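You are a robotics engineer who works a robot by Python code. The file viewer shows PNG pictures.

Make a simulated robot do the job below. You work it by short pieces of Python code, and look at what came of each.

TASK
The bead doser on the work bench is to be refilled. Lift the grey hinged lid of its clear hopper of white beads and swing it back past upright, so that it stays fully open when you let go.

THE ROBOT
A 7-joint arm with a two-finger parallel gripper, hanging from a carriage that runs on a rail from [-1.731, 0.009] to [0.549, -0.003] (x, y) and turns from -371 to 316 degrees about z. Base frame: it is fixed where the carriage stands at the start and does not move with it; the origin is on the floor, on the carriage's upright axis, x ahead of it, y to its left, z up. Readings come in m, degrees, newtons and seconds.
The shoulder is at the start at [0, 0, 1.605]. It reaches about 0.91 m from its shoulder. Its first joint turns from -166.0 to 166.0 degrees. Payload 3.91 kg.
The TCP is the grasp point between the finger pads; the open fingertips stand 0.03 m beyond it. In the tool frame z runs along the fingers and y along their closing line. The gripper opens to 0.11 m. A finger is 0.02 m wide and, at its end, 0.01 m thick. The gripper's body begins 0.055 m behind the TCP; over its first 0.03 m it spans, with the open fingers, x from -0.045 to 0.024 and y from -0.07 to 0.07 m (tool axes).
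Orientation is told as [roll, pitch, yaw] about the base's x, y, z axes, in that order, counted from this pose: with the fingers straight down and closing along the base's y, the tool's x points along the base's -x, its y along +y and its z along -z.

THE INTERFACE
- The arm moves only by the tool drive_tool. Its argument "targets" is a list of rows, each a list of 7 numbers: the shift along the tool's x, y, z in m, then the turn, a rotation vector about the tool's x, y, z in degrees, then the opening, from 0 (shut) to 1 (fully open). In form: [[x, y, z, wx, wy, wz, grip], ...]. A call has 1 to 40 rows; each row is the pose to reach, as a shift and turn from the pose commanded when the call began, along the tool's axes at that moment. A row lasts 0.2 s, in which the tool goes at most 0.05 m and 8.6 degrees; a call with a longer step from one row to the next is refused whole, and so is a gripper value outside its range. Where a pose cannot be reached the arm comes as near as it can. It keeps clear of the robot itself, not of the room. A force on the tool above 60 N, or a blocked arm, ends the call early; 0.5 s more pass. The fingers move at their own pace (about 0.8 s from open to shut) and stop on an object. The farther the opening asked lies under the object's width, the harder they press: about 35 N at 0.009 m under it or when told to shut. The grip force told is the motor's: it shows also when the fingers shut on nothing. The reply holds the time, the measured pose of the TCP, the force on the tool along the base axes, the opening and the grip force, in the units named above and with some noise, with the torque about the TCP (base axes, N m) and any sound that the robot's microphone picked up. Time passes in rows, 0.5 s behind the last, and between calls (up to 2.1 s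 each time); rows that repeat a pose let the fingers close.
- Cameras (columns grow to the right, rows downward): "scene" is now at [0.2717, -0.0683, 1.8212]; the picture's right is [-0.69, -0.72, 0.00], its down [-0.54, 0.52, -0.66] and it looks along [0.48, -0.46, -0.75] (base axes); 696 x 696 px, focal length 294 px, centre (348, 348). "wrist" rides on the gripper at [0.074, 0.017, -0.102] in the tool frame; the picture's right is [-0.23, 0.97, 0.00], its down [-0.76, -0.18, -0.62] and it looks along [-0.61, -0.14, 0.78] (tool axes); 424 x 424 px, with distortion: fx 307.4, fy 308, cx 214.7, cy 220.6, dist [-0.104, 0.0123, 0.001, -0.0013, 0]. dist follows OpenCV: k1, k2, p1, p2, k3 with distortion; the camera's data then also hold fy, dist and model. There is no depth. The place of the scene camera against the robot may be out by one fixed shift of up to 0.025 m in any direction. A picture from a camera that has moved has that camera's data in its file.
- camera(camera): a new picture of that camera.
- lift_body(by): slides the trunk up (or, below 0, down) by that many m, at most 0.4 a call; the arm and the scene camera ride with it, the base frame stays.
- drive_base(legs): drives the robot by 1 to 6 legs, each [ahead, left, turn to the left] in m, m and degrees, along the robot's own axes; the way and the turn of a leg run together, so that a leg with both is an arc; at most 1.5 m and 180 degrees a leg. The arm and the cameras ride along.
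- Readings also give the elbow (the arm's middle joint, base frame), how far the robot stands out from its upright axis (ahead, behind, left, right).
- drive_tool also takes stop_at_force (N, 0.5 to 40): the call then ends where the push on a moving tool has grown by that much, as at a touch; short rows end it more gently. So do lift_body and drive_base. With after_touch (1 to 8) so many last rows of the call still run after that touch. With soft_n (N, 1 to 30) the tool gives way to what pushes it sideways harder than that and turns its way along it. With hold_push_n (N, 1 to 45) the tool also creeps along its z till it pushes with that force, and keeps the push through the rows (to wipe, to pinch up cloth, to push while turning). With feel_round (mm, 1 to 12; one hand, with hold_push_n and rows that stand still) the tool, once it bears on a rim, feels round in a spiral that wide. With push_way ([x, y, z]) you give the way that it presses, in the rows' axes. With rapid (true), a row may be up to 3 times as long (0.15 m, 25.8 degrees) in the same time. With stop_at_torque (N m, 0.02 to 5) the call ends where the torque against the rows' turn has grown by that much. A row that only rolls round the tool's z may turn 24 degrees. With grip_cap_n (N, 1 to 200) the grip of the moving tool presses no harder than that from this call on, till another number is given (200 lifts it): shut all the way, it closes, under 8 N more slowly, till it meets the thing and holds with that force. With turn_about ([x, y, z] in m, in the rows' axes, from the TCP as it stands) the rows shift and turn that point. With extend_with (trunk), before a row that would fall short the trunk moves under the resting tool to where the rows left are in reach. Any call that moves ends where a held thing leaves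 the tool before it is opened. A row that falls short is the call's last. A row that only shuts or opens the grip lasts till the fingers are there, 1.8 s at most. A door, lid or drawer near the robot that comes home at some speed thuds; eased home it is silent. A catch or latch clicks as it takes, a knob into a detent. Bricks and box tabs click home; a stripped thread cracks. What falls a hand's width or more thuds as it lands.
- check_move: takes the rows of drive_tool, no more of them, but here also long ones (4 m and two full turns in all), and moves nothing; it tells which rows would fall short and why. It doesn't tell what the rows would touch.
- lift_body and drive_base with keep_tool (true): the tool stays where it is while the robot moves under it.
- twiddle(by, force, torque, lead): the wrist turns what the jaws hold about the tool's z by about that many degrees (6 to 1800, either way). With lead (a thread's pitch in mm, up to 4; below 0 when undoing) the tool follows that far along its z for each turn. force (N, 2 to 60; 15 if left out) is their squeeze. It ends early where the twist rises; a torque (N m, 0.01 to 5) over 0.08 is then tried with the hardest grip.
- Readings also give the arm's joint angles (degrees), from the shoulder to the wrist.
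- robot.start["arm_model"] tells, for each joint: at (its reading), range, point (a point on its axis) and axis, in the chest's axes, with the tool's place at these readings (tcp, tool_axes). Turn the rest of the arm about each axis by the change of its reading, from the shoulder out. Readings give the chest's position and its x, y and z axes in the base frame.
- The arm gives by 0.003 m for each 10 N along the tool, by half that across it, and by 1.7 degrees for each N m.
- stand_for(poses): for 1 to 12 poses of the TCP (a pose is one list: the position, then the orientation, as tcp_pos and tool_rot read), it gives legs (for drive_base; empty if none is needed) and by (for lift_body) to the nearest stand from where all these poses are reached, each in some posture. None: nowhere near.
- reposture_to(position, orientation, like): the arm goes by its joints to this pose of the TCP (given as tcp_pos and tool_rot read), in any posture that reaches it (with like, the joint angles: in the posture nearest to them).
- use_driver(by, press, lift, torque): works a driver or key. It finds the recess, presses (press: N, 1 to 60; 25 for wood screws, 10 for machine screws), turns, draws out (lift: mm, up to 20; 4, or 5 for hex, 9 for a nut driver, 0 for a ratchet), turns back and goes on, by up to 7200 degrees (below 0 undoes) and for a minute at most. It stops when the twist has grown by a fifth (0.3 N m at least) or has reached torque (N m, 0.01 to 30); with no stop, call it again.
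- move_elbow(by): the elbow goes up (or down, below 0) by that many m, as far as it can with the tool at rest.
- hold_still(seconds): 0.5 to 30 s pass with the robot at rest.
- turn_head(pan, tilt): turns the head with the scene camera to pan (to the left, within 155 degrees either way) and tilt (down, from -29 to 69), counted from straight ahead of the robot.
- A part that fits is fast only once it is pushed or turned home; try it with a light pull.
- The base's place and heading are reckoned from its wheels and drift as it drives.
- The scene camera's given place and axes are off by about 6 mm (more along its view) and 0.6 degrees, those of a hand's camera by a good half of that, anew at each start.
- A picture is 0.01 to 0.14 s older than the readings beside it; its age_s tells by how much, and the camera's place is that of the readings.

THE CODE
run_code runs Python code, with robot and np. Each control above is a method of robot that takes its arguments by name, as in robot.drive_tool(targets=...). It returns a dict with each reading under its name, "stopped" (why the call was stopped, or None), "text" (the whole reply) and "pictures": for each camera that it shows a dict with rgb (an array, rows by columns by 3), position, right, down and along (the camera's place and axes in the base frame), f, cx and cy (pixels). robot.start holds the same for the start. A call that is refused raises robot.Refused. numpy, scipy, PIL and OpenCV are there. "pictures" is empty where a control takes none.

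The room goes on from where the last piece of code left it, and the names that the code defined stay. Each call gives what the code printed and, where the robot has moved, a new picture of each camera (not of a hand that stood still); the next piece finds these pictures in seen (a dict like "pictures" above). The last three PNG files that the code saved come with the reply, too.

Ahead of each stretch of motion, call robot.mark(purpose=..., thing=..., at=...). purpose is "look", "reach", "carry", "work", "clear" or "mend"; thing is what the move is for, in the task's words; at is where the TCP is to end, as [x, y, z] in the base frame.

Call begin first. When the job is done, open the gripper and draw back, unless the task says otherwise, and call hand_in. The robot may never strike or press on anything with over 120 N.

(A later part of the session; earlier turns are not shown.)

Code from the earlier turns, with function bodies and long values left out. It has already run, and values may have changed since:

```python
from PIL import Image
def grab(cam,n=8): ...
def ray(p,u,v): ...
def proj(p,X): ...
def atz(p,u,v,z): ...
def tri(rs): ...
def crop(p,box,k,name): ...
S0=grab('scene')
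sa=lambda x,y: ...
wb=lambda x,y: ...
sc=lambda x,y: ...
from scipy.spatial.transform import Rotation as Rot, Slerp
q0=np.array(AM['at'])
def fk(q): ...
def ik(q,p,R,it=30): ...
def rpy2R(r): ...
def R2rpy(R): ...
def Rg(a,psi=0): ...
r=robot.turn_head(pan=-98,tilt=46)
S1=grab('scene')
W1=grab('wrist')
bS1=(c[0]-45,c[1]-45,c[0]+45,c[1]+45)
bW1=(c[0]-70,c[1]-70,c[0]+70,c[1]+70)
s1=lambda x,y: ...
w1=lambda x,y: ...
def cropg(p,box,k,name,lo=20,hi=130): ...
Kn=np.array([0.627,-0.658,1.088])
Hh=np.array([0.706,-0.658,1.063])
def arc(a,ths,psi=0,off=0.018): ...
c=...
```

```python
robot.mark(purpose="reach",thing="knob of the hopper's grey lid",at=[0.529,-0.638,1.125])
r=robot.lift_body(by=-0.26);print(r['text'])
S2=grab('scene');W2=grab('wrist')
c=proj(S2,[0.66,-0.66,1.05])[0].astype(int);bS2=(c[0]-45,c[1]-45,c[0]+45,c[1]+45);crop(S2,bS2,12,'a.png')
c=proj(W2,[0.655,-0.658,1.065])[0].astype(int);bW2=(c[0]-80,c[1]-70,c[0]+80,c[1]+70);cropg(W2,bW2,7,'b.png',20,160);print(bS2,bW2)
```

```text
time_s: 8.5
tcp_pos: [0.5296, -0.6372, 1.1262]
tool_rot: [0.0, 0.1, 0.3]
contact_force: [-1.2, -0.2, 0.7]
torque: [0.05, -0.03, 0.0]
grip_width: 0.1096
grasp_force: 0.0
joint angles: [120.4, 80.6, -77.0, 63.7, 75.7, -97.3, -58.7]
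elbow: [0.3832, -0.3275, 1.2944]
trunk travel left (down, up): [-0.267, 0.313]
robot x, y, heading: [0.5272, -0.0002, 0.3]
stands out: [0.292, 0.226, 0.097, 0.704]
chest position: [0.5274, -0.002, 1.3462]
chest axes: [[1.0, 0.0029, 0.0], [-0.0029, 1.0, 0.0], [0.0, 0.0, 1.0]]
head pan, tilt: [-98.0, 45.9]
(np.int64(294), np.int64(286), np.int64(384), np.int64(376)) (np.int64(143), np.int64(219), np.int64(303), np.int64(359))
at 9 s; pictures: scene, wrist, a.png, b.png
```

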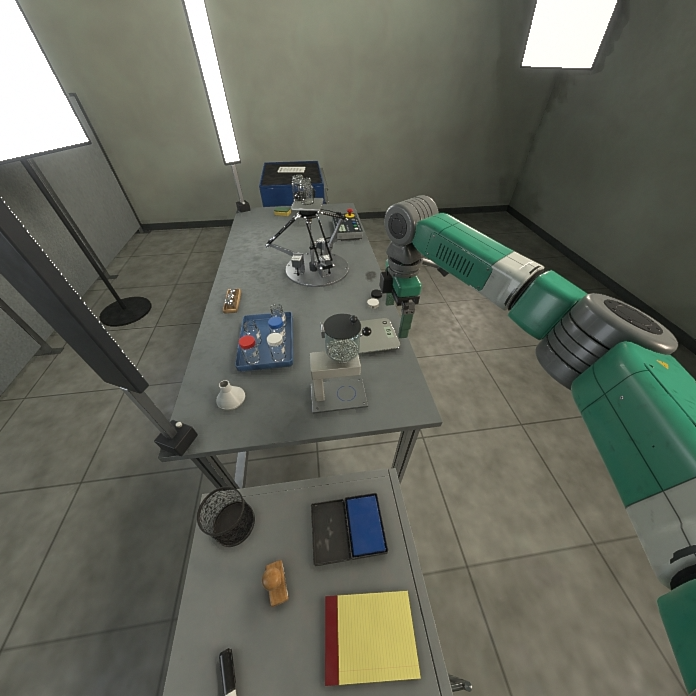

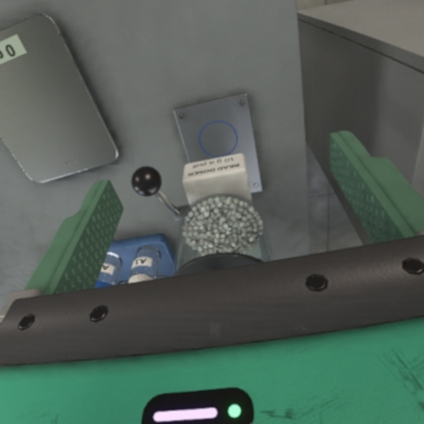

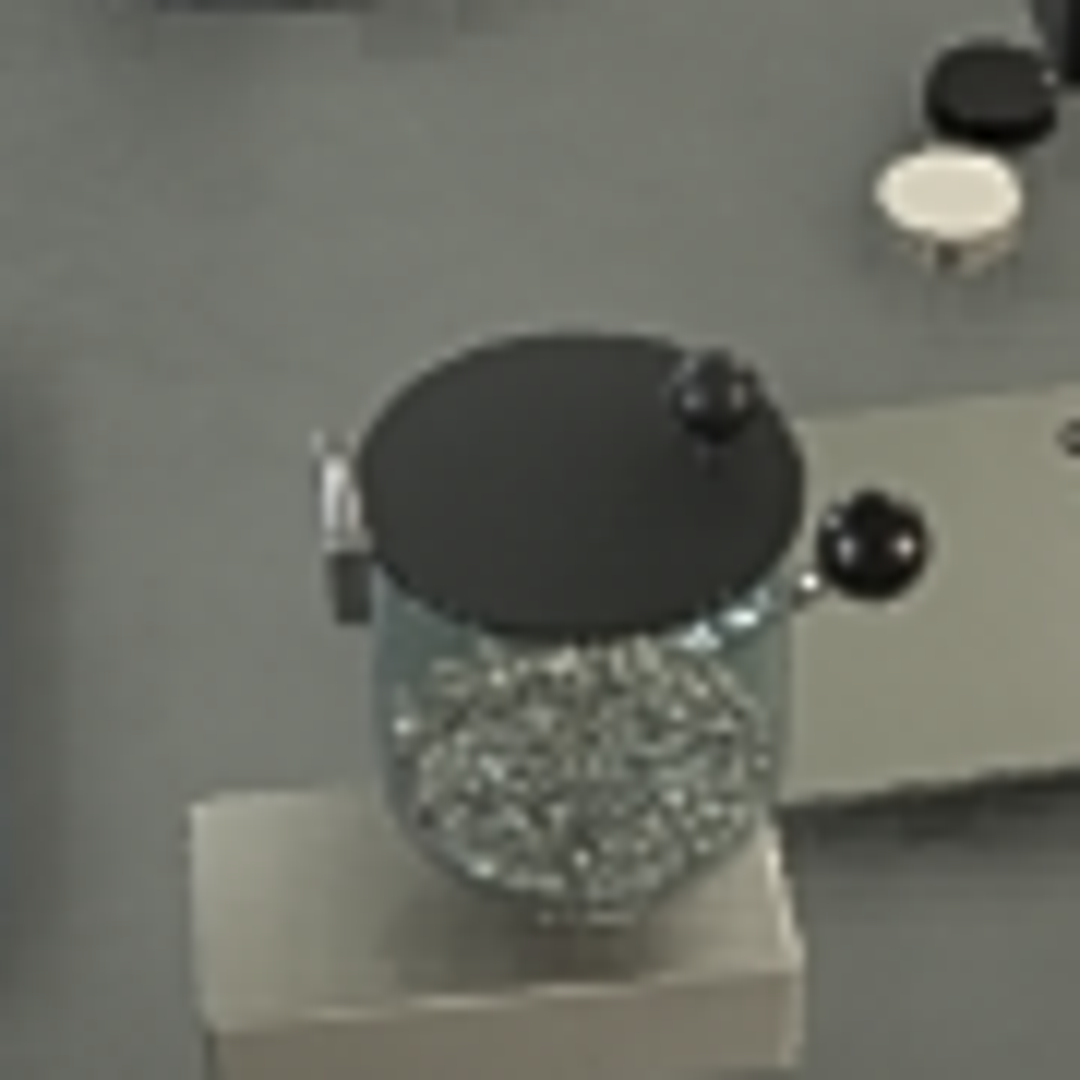

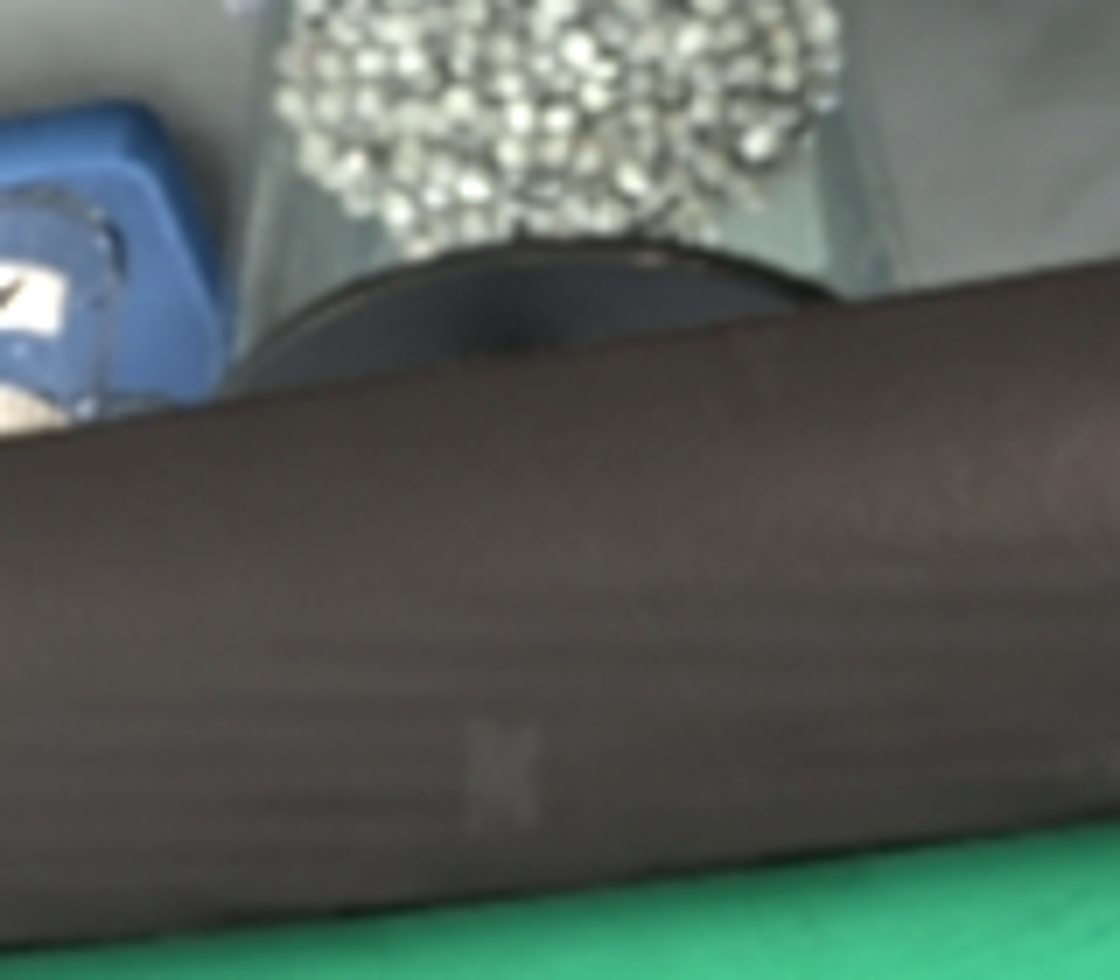

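```python
s2=lambda x,y:(bS2[0]+x/12-0.5,bS2[1]+y/12-0.5)
print('knob',tri([ray(S0,*sa(562,243)),ray(S1,*s1(686,440)),ray(W1,*w1(533,510)),ray(S2,*s2(714,394))]))
print('lid',tri([ray(S1,*s1(578,505)),ray(W1,*w1(568,594)),ray(S2,*s2(580,480))]))
print('hinge',tri([ray(S1,*s1(385,528)),ray(W1,*w1(618,828)),ray(S2,*s2(338,500))]))
print('ball W',tri([ray(W1,*w1(211,147)),ray(W2,146,180.5)]))
last=r
def pose(r): return np.array(r['tcp_pos']),rpy2R(r['tool_rot'])
def rows(p0,R0,ps,gs):
    return [list(map(float,np.r_[R0.T@(p-p0),Rot.from_matrix(R0.T@R).as_rotvec(degrees=True),g])) for (p,R),g in zip(ps,gs)]
p0,R0=pose(last)
RG=Rg(15);pre=Kn-0.075*RG[:,2]
sl=Slerp([0,1],Rot.from_matrix([R0,RG]))
def ease(n,k=3):
    w=np.minimum(np.minimum(np.arange(1,n+1),np.arange(n,0,-1)),k).astype(float);return np.cumsum(w)/w.sum()
ss=ease(17)
ctrl=np.array([0.56,-0.575,1.13])
path=[((1-s_)**2*p0+2*s_*(1-s_)*ctrl+s_**2*pre,sl(min(s_,1)).as_matrix()) for s_ in ss]
gs=[1-(1-0.42)*min(1,s_*1.3) for s_ in ss]
rw=rows(p0,R0,path,gs)
for (p,R),g in zip(path,gs):
    tips=[p+R@np.array([0,sg*(g*0.055+0.005),0.03]) for sg in(1,-1)]
    print(p,tips[1],round(min(np.linalg.norm(t-Kn) for t in tips),3))
A=arc(15,np.arange(0,131,10))
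print(robot.check_move(targets=rw+rows(p0,R0,A,[0.2]*len(A)))['text'])
```

```text
knob (array([ 0.6259, -0.6565,  1.0917]), [np.float64(0.0025897108256262395), np.float64(0.0020255721286720984), np.float64(0.0021201447111264407), np.float64(0.001818701539182691)])
lid (array([ 0.6532, -0.6575,  1.0685]), [np.float64(0.0030618389002048073), np.float64(0.0008976608771513498), np.float64(0.0026726812074953712)])
hinge (array([ 0.7045, -0.6585,  1.0678]), [np.float64(0.003659379825375796), np.float64(0.0009488963861751795), np.float64(0.0030403249122154656)])
ball W (array([ 0.578 , -0.7109,  0.9956]), [np.float64(0.0011769367469610687), np.float64(0.001176936746961176)])
[ 0.531  -0.6345  1.1264] [ 0.5323 -0.6942  1.0977] 0.102
[ 0.5338 -0.6292  1.1266] [ 0.5373 -0.6882  1.1004] 0.095
[ 0.5384 -0.6219  1.1267] [ 0.5449 -0.6794  1.1039] 0.086
[ 0.5432 -0.6152  1.1267] [ 0.5527 -0.6708  1.1067] 0.078
[ 0.5484 -0.6092  1.1264] [ 0.5605 -0.6625  1.1088] 0.07
[ 0.5539 -0.6038  1.1258] [ 0.5683 -0.6547  1.1103] 0.063
[ 0.5598 -0.5991  1.125 ] [ 0.5761 -0.6473  1.1111] 0.057
[ 0.5659 -0.595   1.124 ] [ 0.5838 -0.6405  1.1114] 0.052
[ 0.5724 -0.5915  1.1227] [ 0.5915 -0.6344  1.1111] 0.048
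[ 0.5793 -0.5888  1.1213] [ 0.5991 -0.629   1.1104] 0.046
[ 0.5864 -0.5866  1.1195] [ 0.6067 -0.6244  1.1092] 0.045
[ 0.5939 -0.5851  1.1176] [ 0.6143 -0.6206  1.1078] 0.044
[ 0.6017 -0.5842  1.1154] [ 0.6231 -0.6181  1.1062] 0.044
[ 0.6098 -0.584   1.113 ] [ 0.6336 -0.6165  1.1045] 0.045
[ 0.6182 -0.5845  1.1103] [ 0.6442 -0.6153  1.1023] 0.048
[ 0.624  -0.5851  1.1084] [ 0.6515 -0.6147  1.1006] 0.051
[ 0.627  -0.5856  1.1074] [ 0.6551 -0.6145  1.0996] 0.053
every row is in reach
at 9 s; pictures: scene, wrist
```

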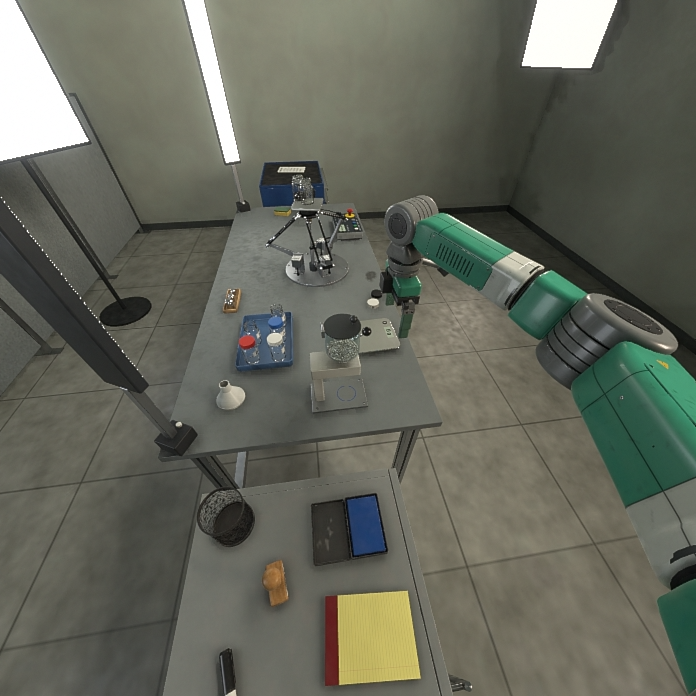

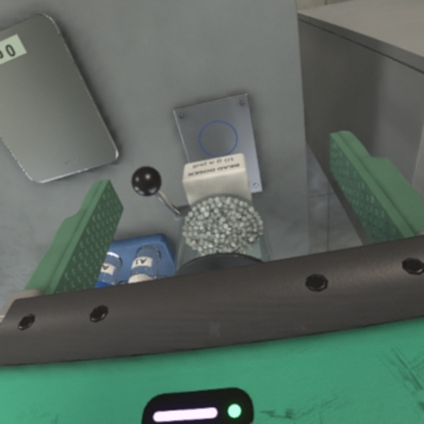

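```python
Kn=np.array([0.626,-0.657,1.093]);pre=Kn-0.075*RG[:,2]
path=[((1-s_)**2*p0+2*s_*(1-s_)*ctrl+s_**2*pre,sl(min(s_,1)).as_matrix()) for s_ in ss]
robot.mark(purpose="reach",thing="knob of the hopper's grey lid",at=list(map(float,pre)))
last=robot.drive_tool(targets=rows(p0,R0,path,gs));print(last['text'])
cmd=(pre.copy(),RG.copy())
S3=grab('scene');W3=grab('wrist')
c=proj(S3,[0.65,-0.63,1.08])[0].astype(int);bS3=(c[0]-55,c[1]-55,c[0]+55,c[1]+55);crop(S3,bS3,10,'a.png')
bW3=(60,90,290,290);cropg(W3,bW3,5,'b.png',10,170);print(bS3,proj(W3,[Kn,Hh]))
```

```text
time_s: 12.4
tcp_pos: [0.6255, -0.5845, 1.1105]
tool_rot: [-0.2, 74.9, 89.6]
contact_force: [1.1, 0.1, -1.3]
torque: [-0.01, 0.03, -0.04]
grip_width: 0.0459
grasp_force: 0.0
joint angles: [128.4, 90.4, -120.2, 115.9, -4.1, -75.4, -65.3]
elbow: [0.3299, -0.2995, 1.3269]
joints allow a turn about the tool's z of: [330.0, -140.0]
trunk travel left (down, up): [-0.267, 0.313]
robot x, y, heading: [0.5272, -0.0002, 0.3]
stands out: [0.292, 0.274, 0.1, 0.613]
chest position: [0.5275, -0.0021, 1.3459]
chest axes: [[1.0, 0.0029, 0.0001], [-0.0029, 1.0, -0.0001], [-0.0001, 0.0001, 1.0]]
head pan, tilt: [-98.0, 45.9]
(np.int64(289), np.int64(275), np.int64(399), np.int64(385)) [[212.3828 132.8681]
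 [114.0785 189.8638]]
at 12 s; pictures: scene, wrist, a.png, b.png
```

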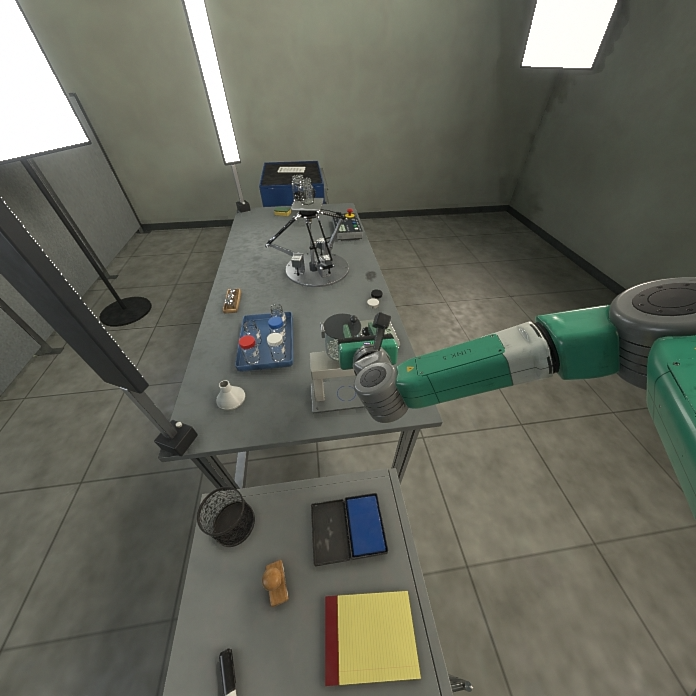

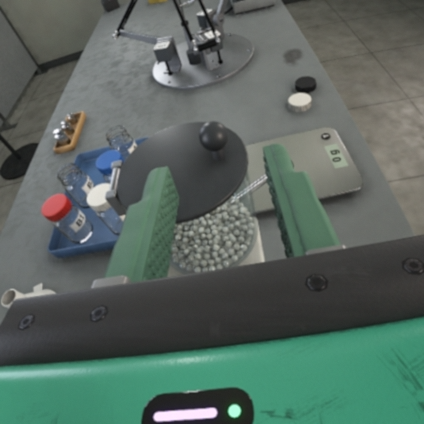

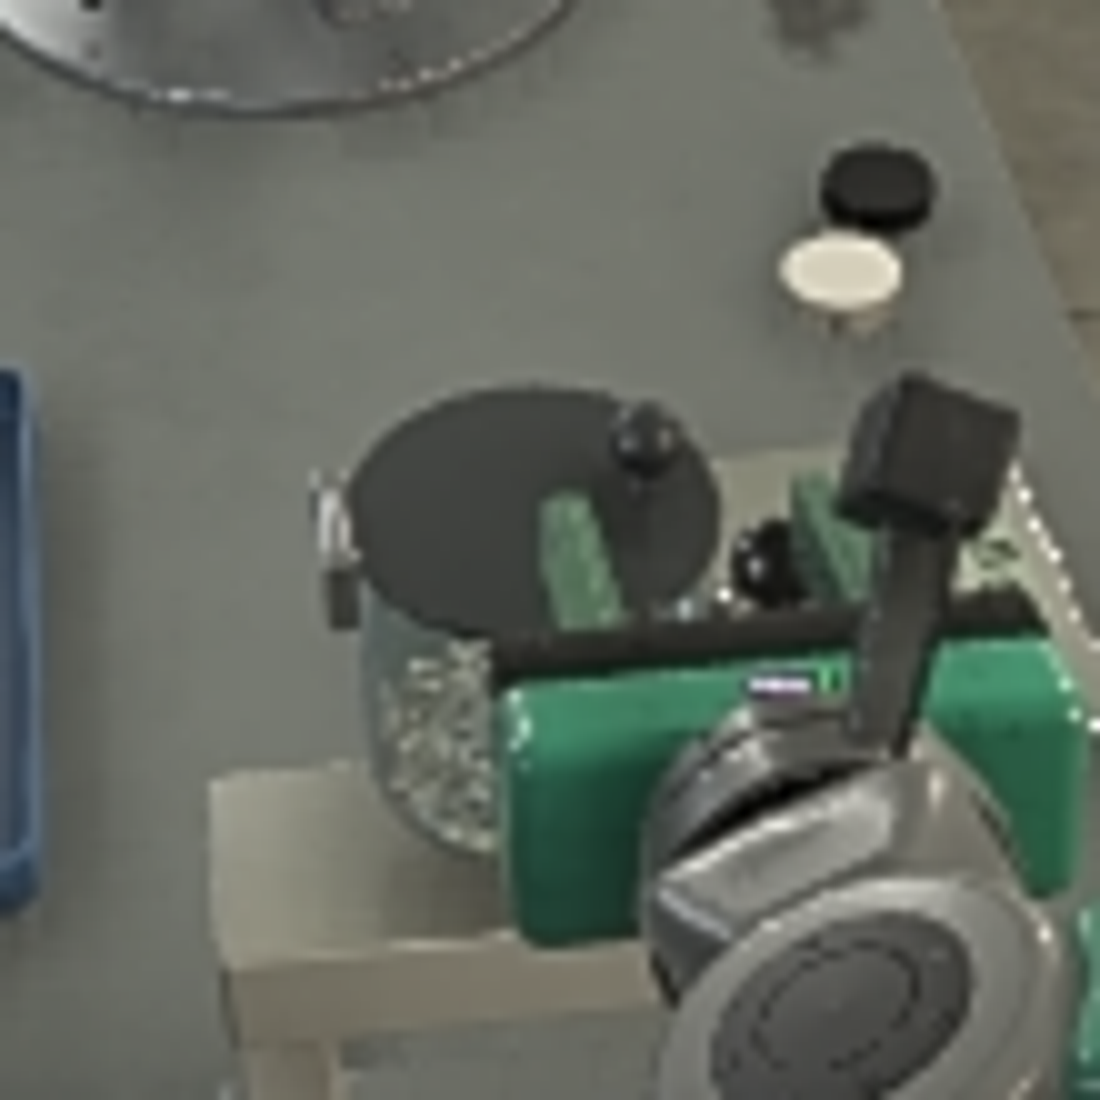

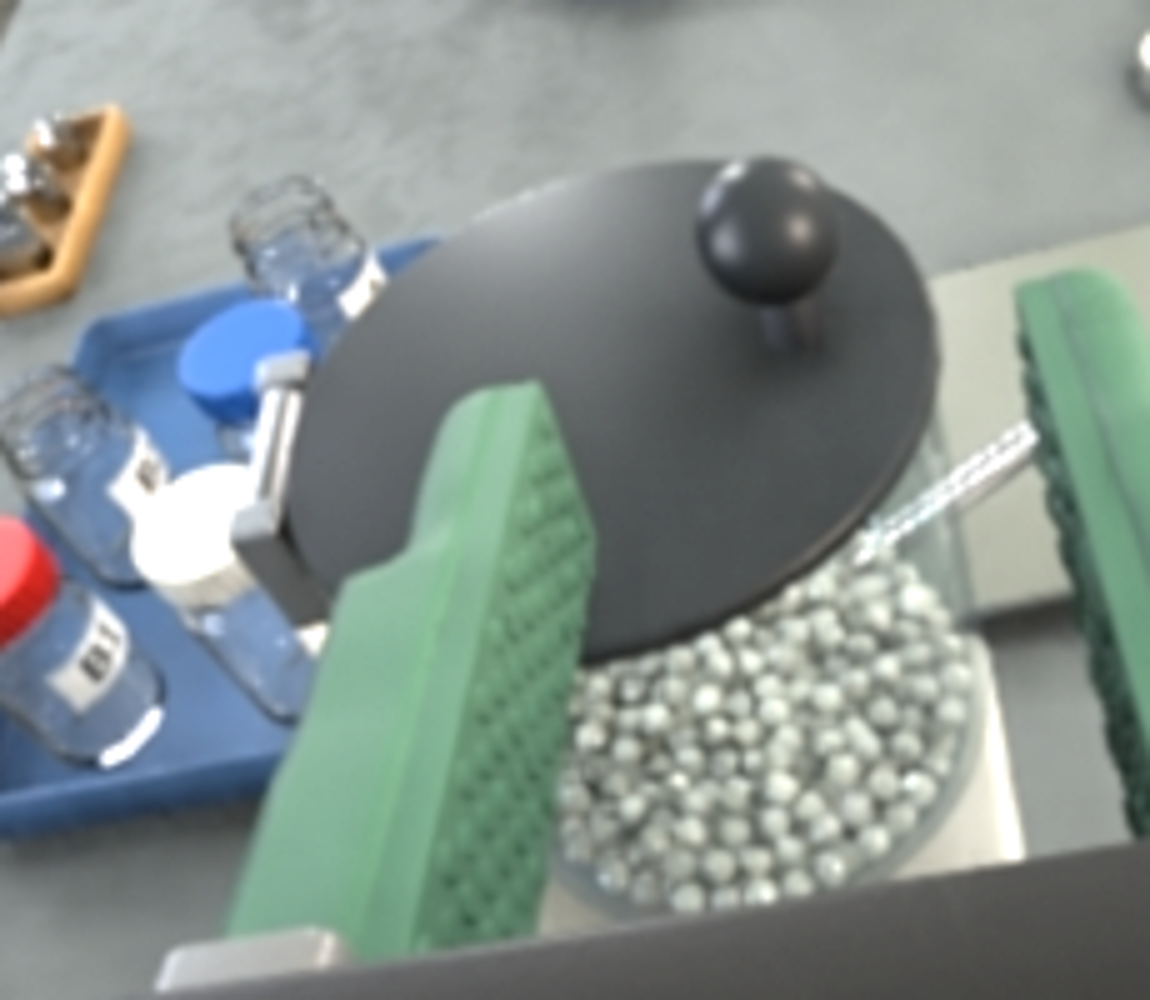

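```python
from scipy.optimize import least_squares
w3=lambda x,y:(bW3[0]+x/5-0.5,bW3[1]+y/5-0.5)
w2=lambda x,y:(bW2[0]+x/7-0.5,bW2[1]+y/7-0.5)
p3,R3=pose(last)
print('tips pred',proj(W3,[p3+R3@np.array(v) for v in ([.01,-.023,.03],[-.01,-.023,.03],[.01,.023,.03],[.01,-.055,.03],[-.01,-.055,.03],[.01,.055,.03])]),'seen',w3(537,380),w3(596,530),w3(1016,288),(109,180),(123,207),(330,133))
print('knob W1W3',tri([ray(W1,*w1(533,510)),ray(W3,*w3(767,231))]))
print('knob all',tri([ray(W1,*w1(533,510)),ray(W3,*w3(767,231)),ray(S1,*s1(686,440)),ray(S0,*sa(562,243))]))
print('near block top',tri([ray(W1,*w1(693,815)),ray(W3,*w3(256,518))]),'far',tri([ray(W1,*w1(545,845)),ray(W3,*w3(283,361))]))
edge3=[(300,420),(330,352),(400,272),(480,218),(560,181),(660,160),(860,203),(910,258),(940,350),(928,420),(880,500),(800,570),(700,625),(610,652),(290,500),(310,565)]
edge1=[(320,594),(817,590),(565,360),(395,425),(745,428),(390,755),(750,755),(480,808)]
edge2=[(260,355),(350,292),(450,258),(570,243),(700,255),(800,290)]
for z in (1.062,1.066,1.070,1.074):
  for nm,Wp,f,E in (('W3',W3,w3,edge3),('W1',W1,w1,edge1),('W2',W2,w2,edge2)):
    X=np.array([atz(Wp,*f(*e),z) for e in E])
    o=least_squares(lambda c:np.linalg.norm(X[:,:2]-c[:2],axis=1)-c[2],[.65,-.66,.047]);print(z,nm,o.x,np.abs(o.fun).max().round(4))
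  print('   stem foot',atz(W3,*w3(778,345),z),'pin',atz(W3,*w3(281,392),z),atz(W3,*w3(260,500),z))
o,d=ray(W3,*w3(767,231));o1,d1=ray(W3,*w3(696,231));o2,d2=ray(W3,*w3(838,231));print('ang dia',np.arccos(d1@d2),o)
cropg(W3,(95,150,145,225),14,'b.png',10,220)
```

```text
tips pred [[163.0285 164.0977]
 [175.4892 197.4449]
 [257.5617 144.1069]
 [102.9734 177.5535]
 [119.0728 208.7468]
 [326.7574 130.408 ]] seen (166.9, 165.5) (178.7, 195.5) (262.7, 147.1) (109, 180) (123, 207) (330, 133)
knob W1W3 (array([ 0.6261, -0.6586,  1.0894]), [np.float64(0.00036901481079953306), np.float64(0.0003690148107997128)])
knob all (array([ 0.6266, -0.6572,  1.0901]), [np.float64(0.0017521115031435143), np.float64(0.0006375114781829536), np.float64(0.0017777062418061593), np.float64(0.002472533684828705)])
near block top (array([ 0.7006, -0.6439,  1.0741]), [np.float64(9.620705466227283e-06), np.float64(9.620705466300046e-06)]) far (array([ 0.7004, -0.6732,  1.0752]), [np.float64(0.00015912116035145238), np.float64(0.00015912116035126048)])
1.062 W3 [ 0.6565 -0.6698  0.0494] 0.0015
1.062 W1 [ 0.6577 -0.6589  0.0474] 0.0007
1.062 W2 [ 0.6608 -0.6586  0.0449] 0.0001
   stem foot [ 0.6306 -0.6688  1.062 ] pin [ 0.709  -0.6827  1.062 ] [ 0.7089 -0.66    1.062 ]
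1.066 W3 [ 0.6552 -0.6652  0.048 ] 0.0015
1.066 W1 [ 0.6558 -0.6585  0.0469] 0.0007
1.066 W2 [ 0.6559 -0.6576  0.0438] 0.0001
   stem foot [ 0.63   -0.6643  1.066 ] pin [ 0.7062 -0.6779  1.066 ] [ 0.7062 -0.6558  1.066 ]
1.07 W3 [ 0.6539 -0.6607  0.0466] 0.0015
1.07 W1 [ 0.6539 -0.6582  0.0465] 0.0007
1.07 W2 [ 0.6509 -0.6567  0.0427] 0.0001
   stem foot [ 0.6294 -0.6598  1.07  ] pin [ 0.7034 -0.673   1.07  ] [ 0.7034 -0.6515  1.07  ]
1.074 W3 [ 0.6526 -0.6562  0.0453] 0.0014
1.074 W1 [ 0.652  -0.6578  0.046 ] 0.0007
1.074 W2 [ 0.646  -0.6558  0.0416] 0.0001
   stem foot [ 0.6287 -0.6553  1.074 ] pin [ 0.7007 -0.6681  1.074 ] [ 0.7006 -0.6473  1.074 ]
ang dia 0.0897254598176007 [ 0.6081 -0.5049  1.2079]
at 12 s; pictures: b.png
```

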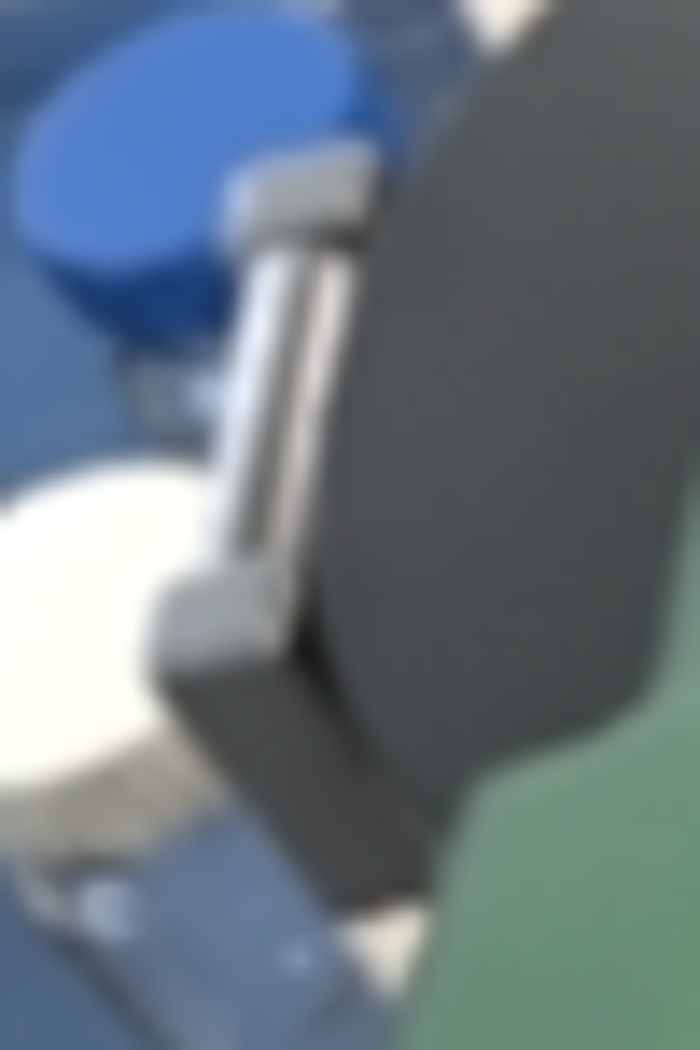

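```python
def cor(W,f=0.5):
    W=dict(W);W['cx']=W['cx']+4.2*f;W['cy']=W['cy']+1*f
    W['position']=W['position']-(1-f)*(0.0020*W['right']+0.0005*W['down']);return W
for f in (0,0.5,1):
    A1,A3=cor(W1,f),cor(W3,f)
    print(f,tri([ray(A1,*w1(533,510)),ray(A3,*w3(767,231))]),tri([ray(A1,*w1(693,815)),ray(A3,*w3(256,518))])[0],tri([ray(A1,*w1(545,845)),ray(A3,*w3(283,361))])[0])
Kn=tri([ray(cor(W1),*w1(533,510)),ray(cor(W3),*w3(767,231))])[0]
o,d=ray(cor(W3),*w3(767,231));Kn=o+d*((Kn-o)@d)
pg=Kn-0.019*RG[:,2]+np.array([0,0,0.001]);print(Kn,pg)
ss=ease(6,2);sl=Slerp([0,1],Rot.from_matrix([R3,RG]))
robot.mark(purpose="reach",thing="knob of the hopper's grey lid",at=list(map(float,pg)))
last=robot.drive_tool(targets=rows(p3,R3,[(p3+(pg-p3)*s_,sl(min(1,s_)).as_matrix()) for s_ in ss],[0.42-0.1*s_ for s_ in ss]),stop_at_force=6);print(last['text'])
W4=grab('wrist');bW4=(70,100,300,300);cropg(W4,bW4,5,'b.png',10,170);print(proj(cor(W4),Kn))
```

```text
0 (array([ 0.627 , -0.6609,  1.0881]), [np.float64(0.0016395607250903924), np.float64(0.0016395607250902712)]) [ 0.702  -0.6458  1.073 ] [ 0.7017 -0.6752  1.0741]
0.5 (array([ 0.6272, -0.6629,  1.0865]), [np.float64(0.0020251367397507852), np.float64(0.002025136739750818)]) [ 0.703  -0.6479  1.0709] [ 0.7026 -0.6775  1.0723]
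1 (array([ 0.6274, -0.6649,  1.085 ]), [np.float64(0.0024312746552129713), np.float64(0.0024312746552131764)]) [ 0.7041 -0.6501  1.0688] [ 0.7036 -0.6798  1.0705]
[ 0.629  -0.6633  1.0874] [ 0.629  -0.6449  1.0933]
time_s: 15.4
tcp_pos: [0.6304, -0.6452, 1.0951]
tool_rot: [-0.1, 75.0, 89.9]
contact_force: [-0.7, -0.7, 0.4]
torque: [0.01, -0.01, 0.01]
grip_width: 0.0359
grasp_force: 0.0
joint angles: [123.9, 88.4, -119.6, 102.5, -3.7, -66.7, -65.1]
elbow: [0.3579, -0.3123, 1.3187]
joints allow a turn about the tool's z of: [330.0, -130.0]
trunk travel left (down, up): [-0.267, 0.313]
robot x, y, heading: [0.5272, -0.0002, 0.3]
stands out: [0.292, 0.251, 0.098, 0.674]
chest position: [0.5274, -0.002, 1.3459]
chest axes: [[1.0, 0.0029, 0.0], [-0.0029, 1.0, 0.0], [0.0, 0.0, 1.0]]
head pan, tilt: [-98.0, 45.9]
[[222.3783 193.3182]]
at 15 s; pictures: scene, wrist, b.png
```

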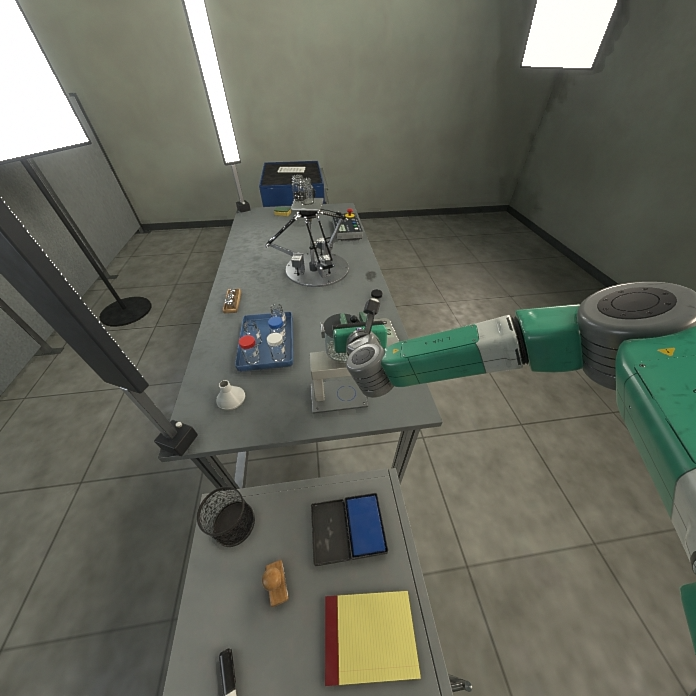

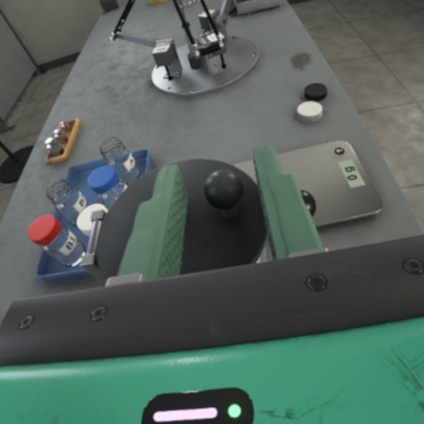

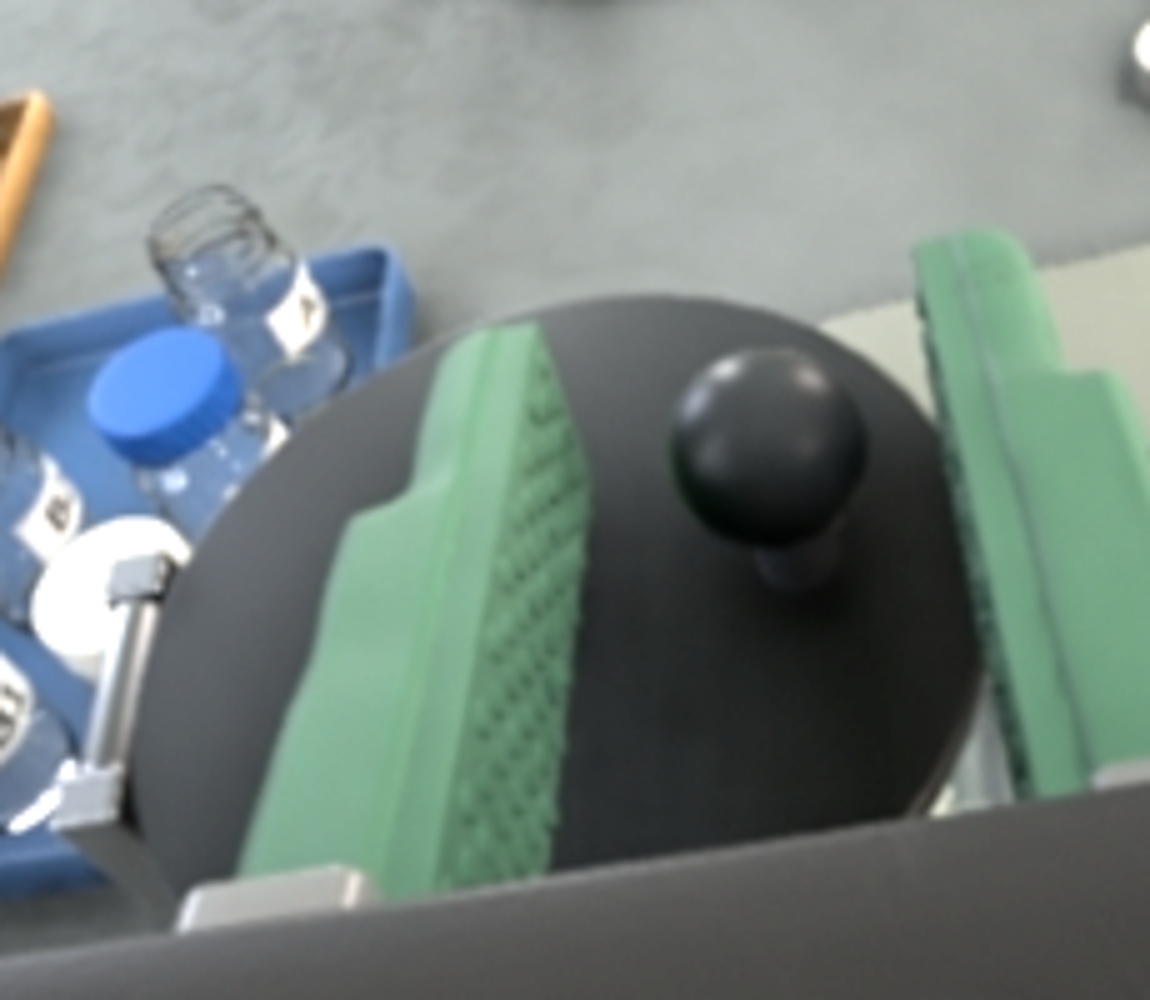

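```python
w4=lambda x,y:(bW4[0]+x/5-0.5,bW4[1]+y/5-0.5)
p4,R4=pose(last)
T=lambda X:R4.T@(X-p4)
for nm,cf in (('raw',lambda W:W),('rot',lambda W:cor(W,1)),('half',cor),('trans',lambda W:cor(W,0))):
    A1,A3,A4=cf(W1),cf(W3),cf(W4)
    k,e=tri([ray(A1,*w1(533,510)),ray(A3,*w3(767,231)),ray(A4,*w4(769,448))])
    k2,_=tri([ray(A3,*w3(767,231)),ray(A4,*w4(769,448))])
    n,_=tri([ray(A1,*w1(693,815)),ray(A3,*w3(256,518)),ray(A4,*w4(90,797))]);f_,_=tri([ray(A1,*w1(545,845)),ray(A3,*w3(283,361)),ray(A4,*w4(138,576))])
    print(nm,'knob',k,np.round(e,4),k2,'tool',T(k),'blocks',n,f_,'rel',(n+f_)/2-k)
o,d=ray(W4,*w4(769,448));a=np.arccos(ray(W4,*w4(671,448))[1]@ray(W4,*w4(868,448))[1]);print('dist for 18mm',0.009/np.sin(a/2),T(o+d*0.009/np.sin(a/2)))
print('tips pred',proj(W4,[p4+R4@np.array(v) for v in ([.01,-.018,.03],[-.01,-.018,.03],[.01,.018,.03])]),w4(538,321),w4(592,480),w4(914,246))
```

```text
raw knob [ 0.6258 -0.659   1.0908] [0.0009 0.0013 0.0018] [ 0.6277 -0.672   1.0793] tool [-0.0005  0.0046  0.0144] blocks [ 0.6999 -0.6445  1.0755] [ 0.6998 -0.6734  1.076 ] rel [ 0.0741 -0.     -0.0151]
rot knob [ 0.6277 -0.6652  1.0859] [0.0031 0.0019 0.0016] [ 0.6298 -0.6713  1.0814] tool [-0.0037  0.0027  0.0217] blocks [ 0.7044 -0.65    1.0703] [ 0.7041 -0.6795  1.0714] rel [ 0.0765  0.0004 -0.015 ]
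half knob [ 0.6274 -0.6633  1.0876] [0.0027 0.0016 0.0018] [ 0.6297 -0.6719  1.0807] tool [-0.0025  0.003   0.0194] blocks [ 0.703  -0.6481  1.0725] [ 0.7028 -0.6774  1.0733] rel [ 0.0755  0.0005 -0.0147]
trans knob [ 0.6272 -0.6614  1.0894] [0.0024 0.0014 0.002 ] [ 0.6296 -0.6725  1.08  ] tool [-0.0014  0.0032  0.0171] blocks [ 0.7017 -0.6461  1.0747] [ 0.7016 -0.6752  1.0752] rel [ 0.0745  0.0007 -0.0144]
dist for 18mm 0.1412834240035698 [-0.0008  0.0043  0.0181]
tips pred [[172.578  166.0213]
 [184.4382 199.5582]
 [246.8484 150.3981]] (177.1, 163.7) (187.9, 195.5) (252.3, 148.7)
at 15 s; pictures: none, as the robot has not moved
```

```python
sh=np.array([-0.001,0.0022,0.0])
robot.mark(purpose="reach",thing="knob of the hopper's grey lid",at=list(map(float,p4+R4@sh)))
last=robot.drive_tool(targets=[[*map(float,sh),0,0,0,0.26],[*map(float,sh),0,0,0,0.0],[*map(float,sh),0,0,0,0.0],[*map(float,sh),0,0,0,0.0]],grip_cap_n=15);print(last['text'])
W5=grab('wrist');cropg(W5,bW4,5,'b.png',10,170)
```

```text
time_s: 17.1
tcp_pos: [0.6276, -0.6452, 1.0935]
tool_rot: [-0.3, 74.9, 89.7]
contact_force: [2.4, 0.1, -0.7]
mean force: [2.46, -0.14, 0.26]
torque: [0.04, -0.03, -0.02]
grip_width: 0.018
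grasp_force: 12.7
joint angles: [124.3, 88.3, -119.7, 102.5, -4.0, -66.5, -65.0]
elbow: [0.355, -0.3142, 1.3157]
joints allow a turn about the tool's z of: [330.0, -130.0]
trunk travel left (down, up): [-0.267, 0.313]
robot x, y, heading: [0.5272, -0.0002, 0.3]
stands out: [0.292, 0.252, 0.098, 0.674]
chest position: [0.5277, -0.0021, 1.3459]
chest axes: [[1.0, 0.003, 0.0003], [-0.003, 1.0, 0.0], [-0.0003, 0.0, 1.0]]
head pan, tilt: [-98.0, 45.9]
at 17 s; pictures: scene, wrist, b.png
```

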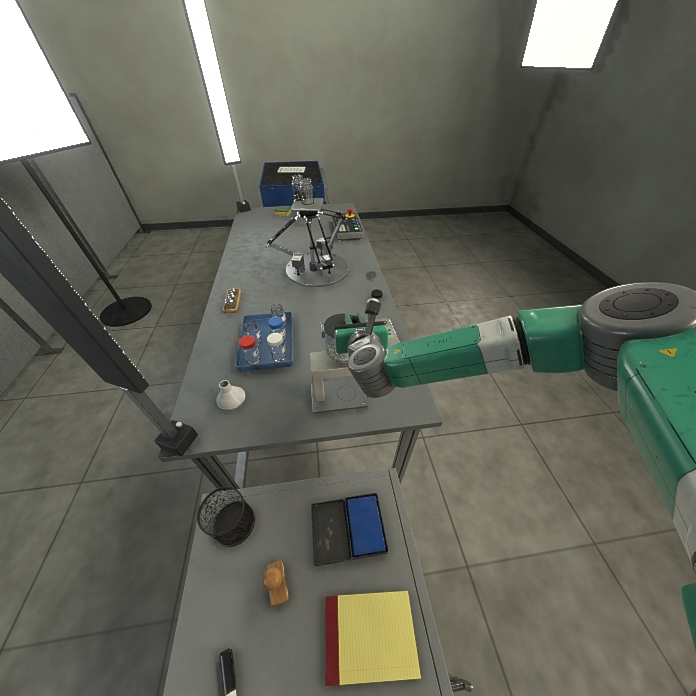

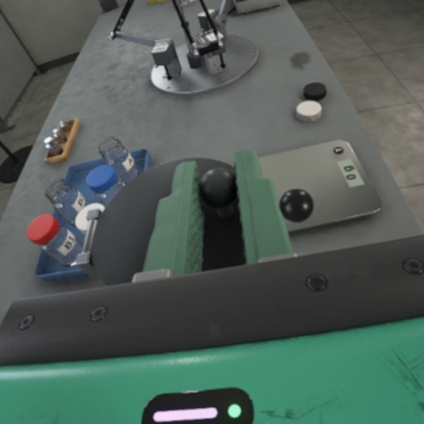

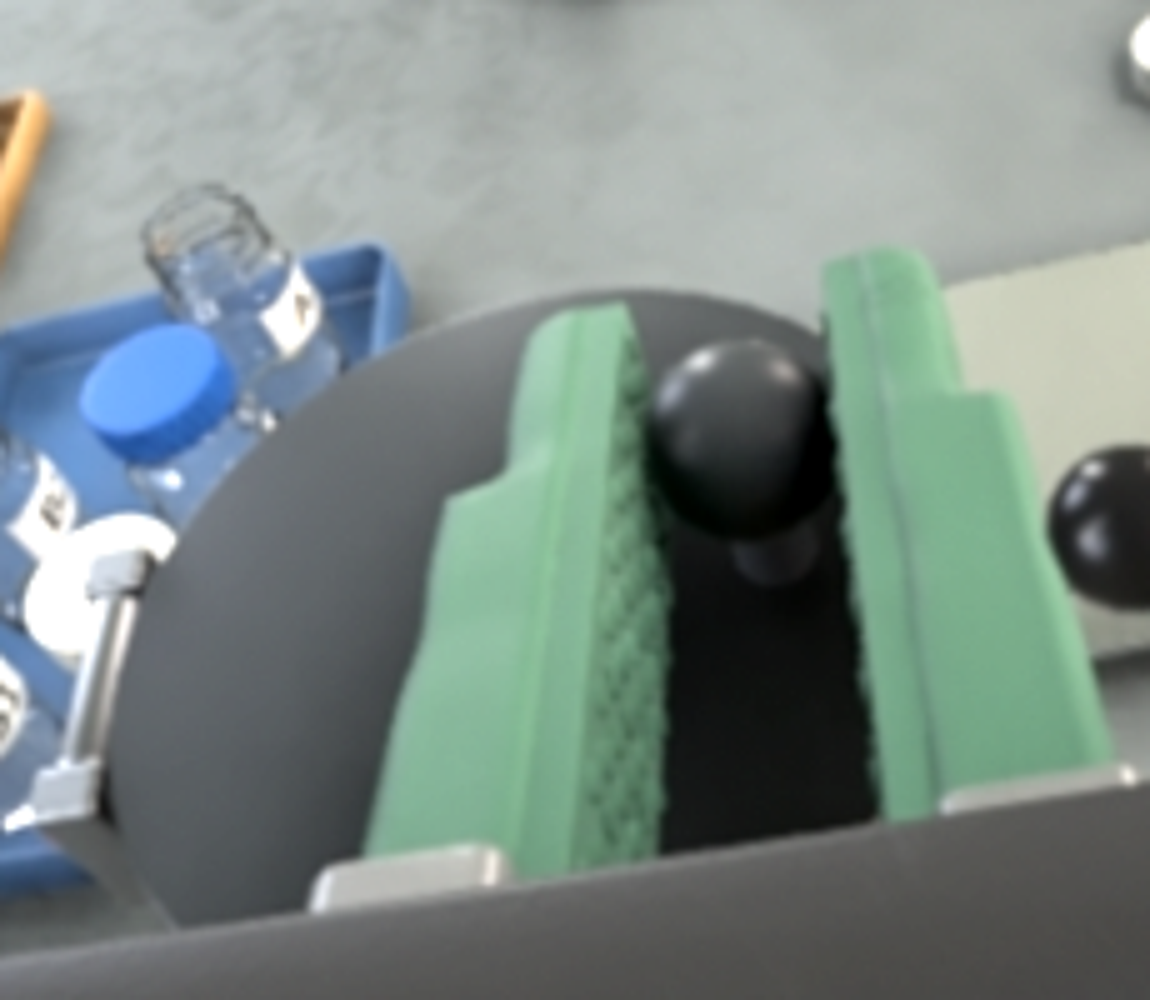

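```python
p5,R5=pose(last)
kt=np.array([-0.001,0,0.019]);K5=p5+R5@kt;H=K5+np.array([0.0762,0,-0.0177]);print(K5,H)
def arcp(p,R,H,ths):
    out=[]
    for th in ths:
        Q=Rot.from_euler('y',th,degrees=True).as_matrix();out.append((H+Q@(p-H),Q@R))
    return out
ps=arcp(p5,R5,H,np.r_[2,np.arange(6,91,4)])
rw=rows(p5,R5,ps,[0]*len(ps))
ck=robot.check_move(targets=rows(p5,R5,arcp(p5,R5,H,np.arange(5,131,5)),[0]*26))['text'];print(ck)
if 'every row' in ck:
    robot.mark(purpose="work",thing="grey hinged lid of the hopper",at=list(map(float,ps[-1][0])))
    last=robot.drive_tool(targets=rw,stop_at_force=12);print(last['text'])
    S6=grab('scene');crop(S6,(270,270,390,390),9,'a.png')
```

```text
[ 0.6276 -0.6633  1.0876] [ 0.7038 -0.6633  1.0699]
every row is in reach
time_s: 22.6
tcp_pos: [0.7278, -0.6456, 1.149]
tool_rot: [90.3, 0.1, 164.7]
contact_force: [1.2, -2.4, 5.1]
torque: [-0.06, 0.06, -0.04]
grip_width: 0.018
grasp_force: 12.7
joint angles: [95.6, 96.3, -129.5, 89.9, 10.9, -93.7, -140.6]
elbow: [0.5245, -0.3587, 1.3605]
joints allow a turn about the tool's z of: [360.0, -40.0]
trunk travel left (down, up): [-0.267, 0.313]
robot x, y, heading: [0.5272, -0.0002, 0.3]
stands out: [0.325, 0.094, 0.094, 0.675]
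chest position: [0.527, -0.003, 1.3447]
chest axes: [[1.0, 0.0029, 0.0002], [-0.0029, 1.0, -0.0006], [-0.0002, 0.0006, 1.0]]
head pan, tilt: [-98.0, 45.9]
at 23 s; pictures: scene, wrist, a.png
```

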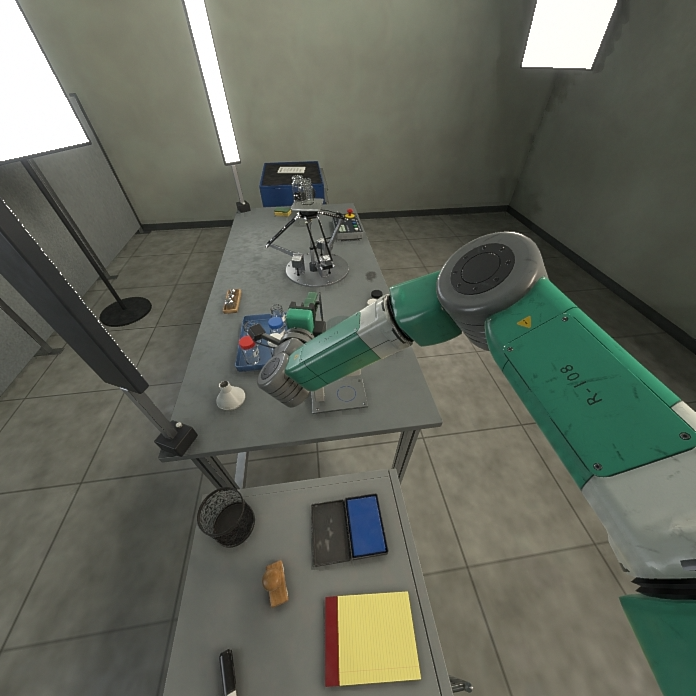

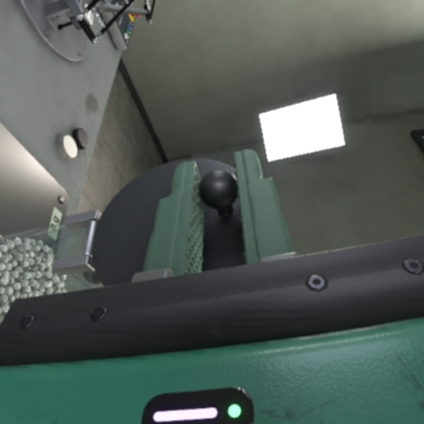

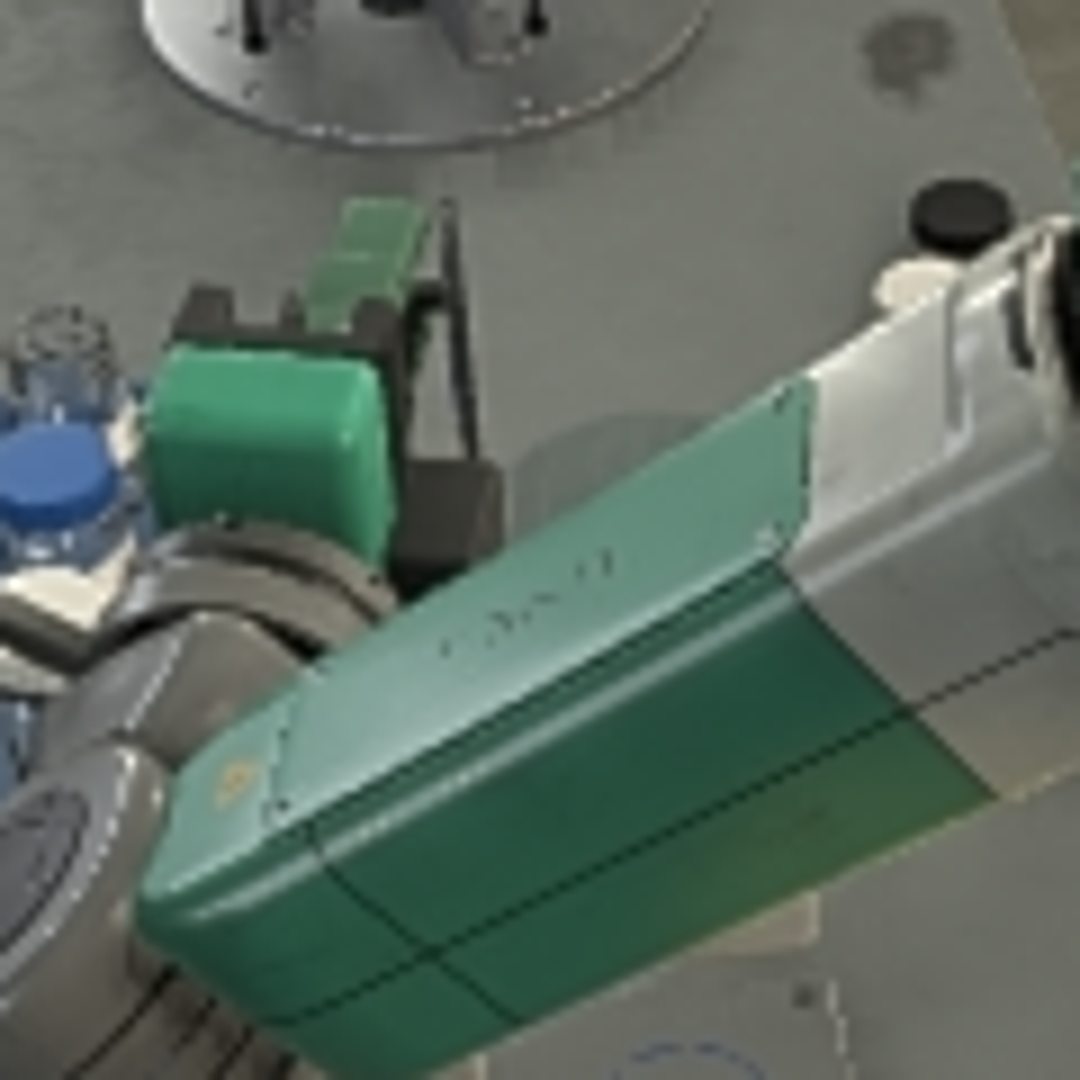

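```python
p6,R6=pose(last);H2=H+np.array([0.0007,0,0.0005])
ths=np.arange(1.5,37,1.5)
ps=[]
for th in ths:
    Q=Rot.from_euler('y',th,degrees=True).as_matrix();ps.append((H2+Q@(p6+min(1,th/15)*np.array([0.0001,0,0.0003])-H2),Q@R6))
robot.mark(purpose="work",thing="grey hinged lid of the hopper",at=list(map(float,ps[13][0])))
last=robot.drive_tool(targets=rows(p6,R6,ps,[0]*len(ps)),stop_at_force=4);print(last['text'])
p7,R7=pose(last);print('turned',Rot.from_matrix(R7@R5.T).as_rotvec(degrees=True),'F tool',R7.T@np.array(last['contact_force']))
F=np.mean([robot.camera(camera='wrist').get('contact_force',[np.nan]*3) for _ in range(10)],0);print(F,R7.T@F)
S7=grab('scene');crop(S7,(260,270,380,390),9,'a.png');W7=grab('wrist');cropg(W7,(20,100,300,330),4,'b.png',10,170)
```

```text
time_s: 26.1
tcp_pos: [0.7528, -0.6446, 1.1361]
tool_rot: [95.9, -19.5, 164.0]
contact_force: [0.2, -3.4, 0.5]
torque: [-0.08, -0.03, 0.04]
grip_width: 0.018
grasp_force: 13.1
joint angles: [87.9, 95.8, -136.9, 84.0, 11.8, -95.1, -154.3]
elbow: [0.5688, -0.3618, 1.3519]
joints allow a turn about the tool's z of: [360.0, -20.0]
trunk travel left (down, up): [-0.268, 0.312]
robot x, y, heading: [0.5272, -0.0002, 0.3]
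stands out: [0.347, 0.094, 0.094, 0.675]
chest position: [0.5269, -0.0028, 1.3446]
chest axes: [[1.0, 0.003, 0.0001], [-0.003, 1.0, -0.0004], [-0.0001, 0.0004, 1.0]]
head pan, tilt: [-98.0, 45.9]
stopped in row 15: the force on the tool changed by as much as was asked; the commanded pose now lies on the row's line, as far along as the tool got
turned [ -0.4186 110.4134  -0.2351] F tool [0.8977 0.5135 3.2833]
[nan nan nan] [nan nan nan]
at 26 s; pictures: scene, wrist, a.png, b.png
```

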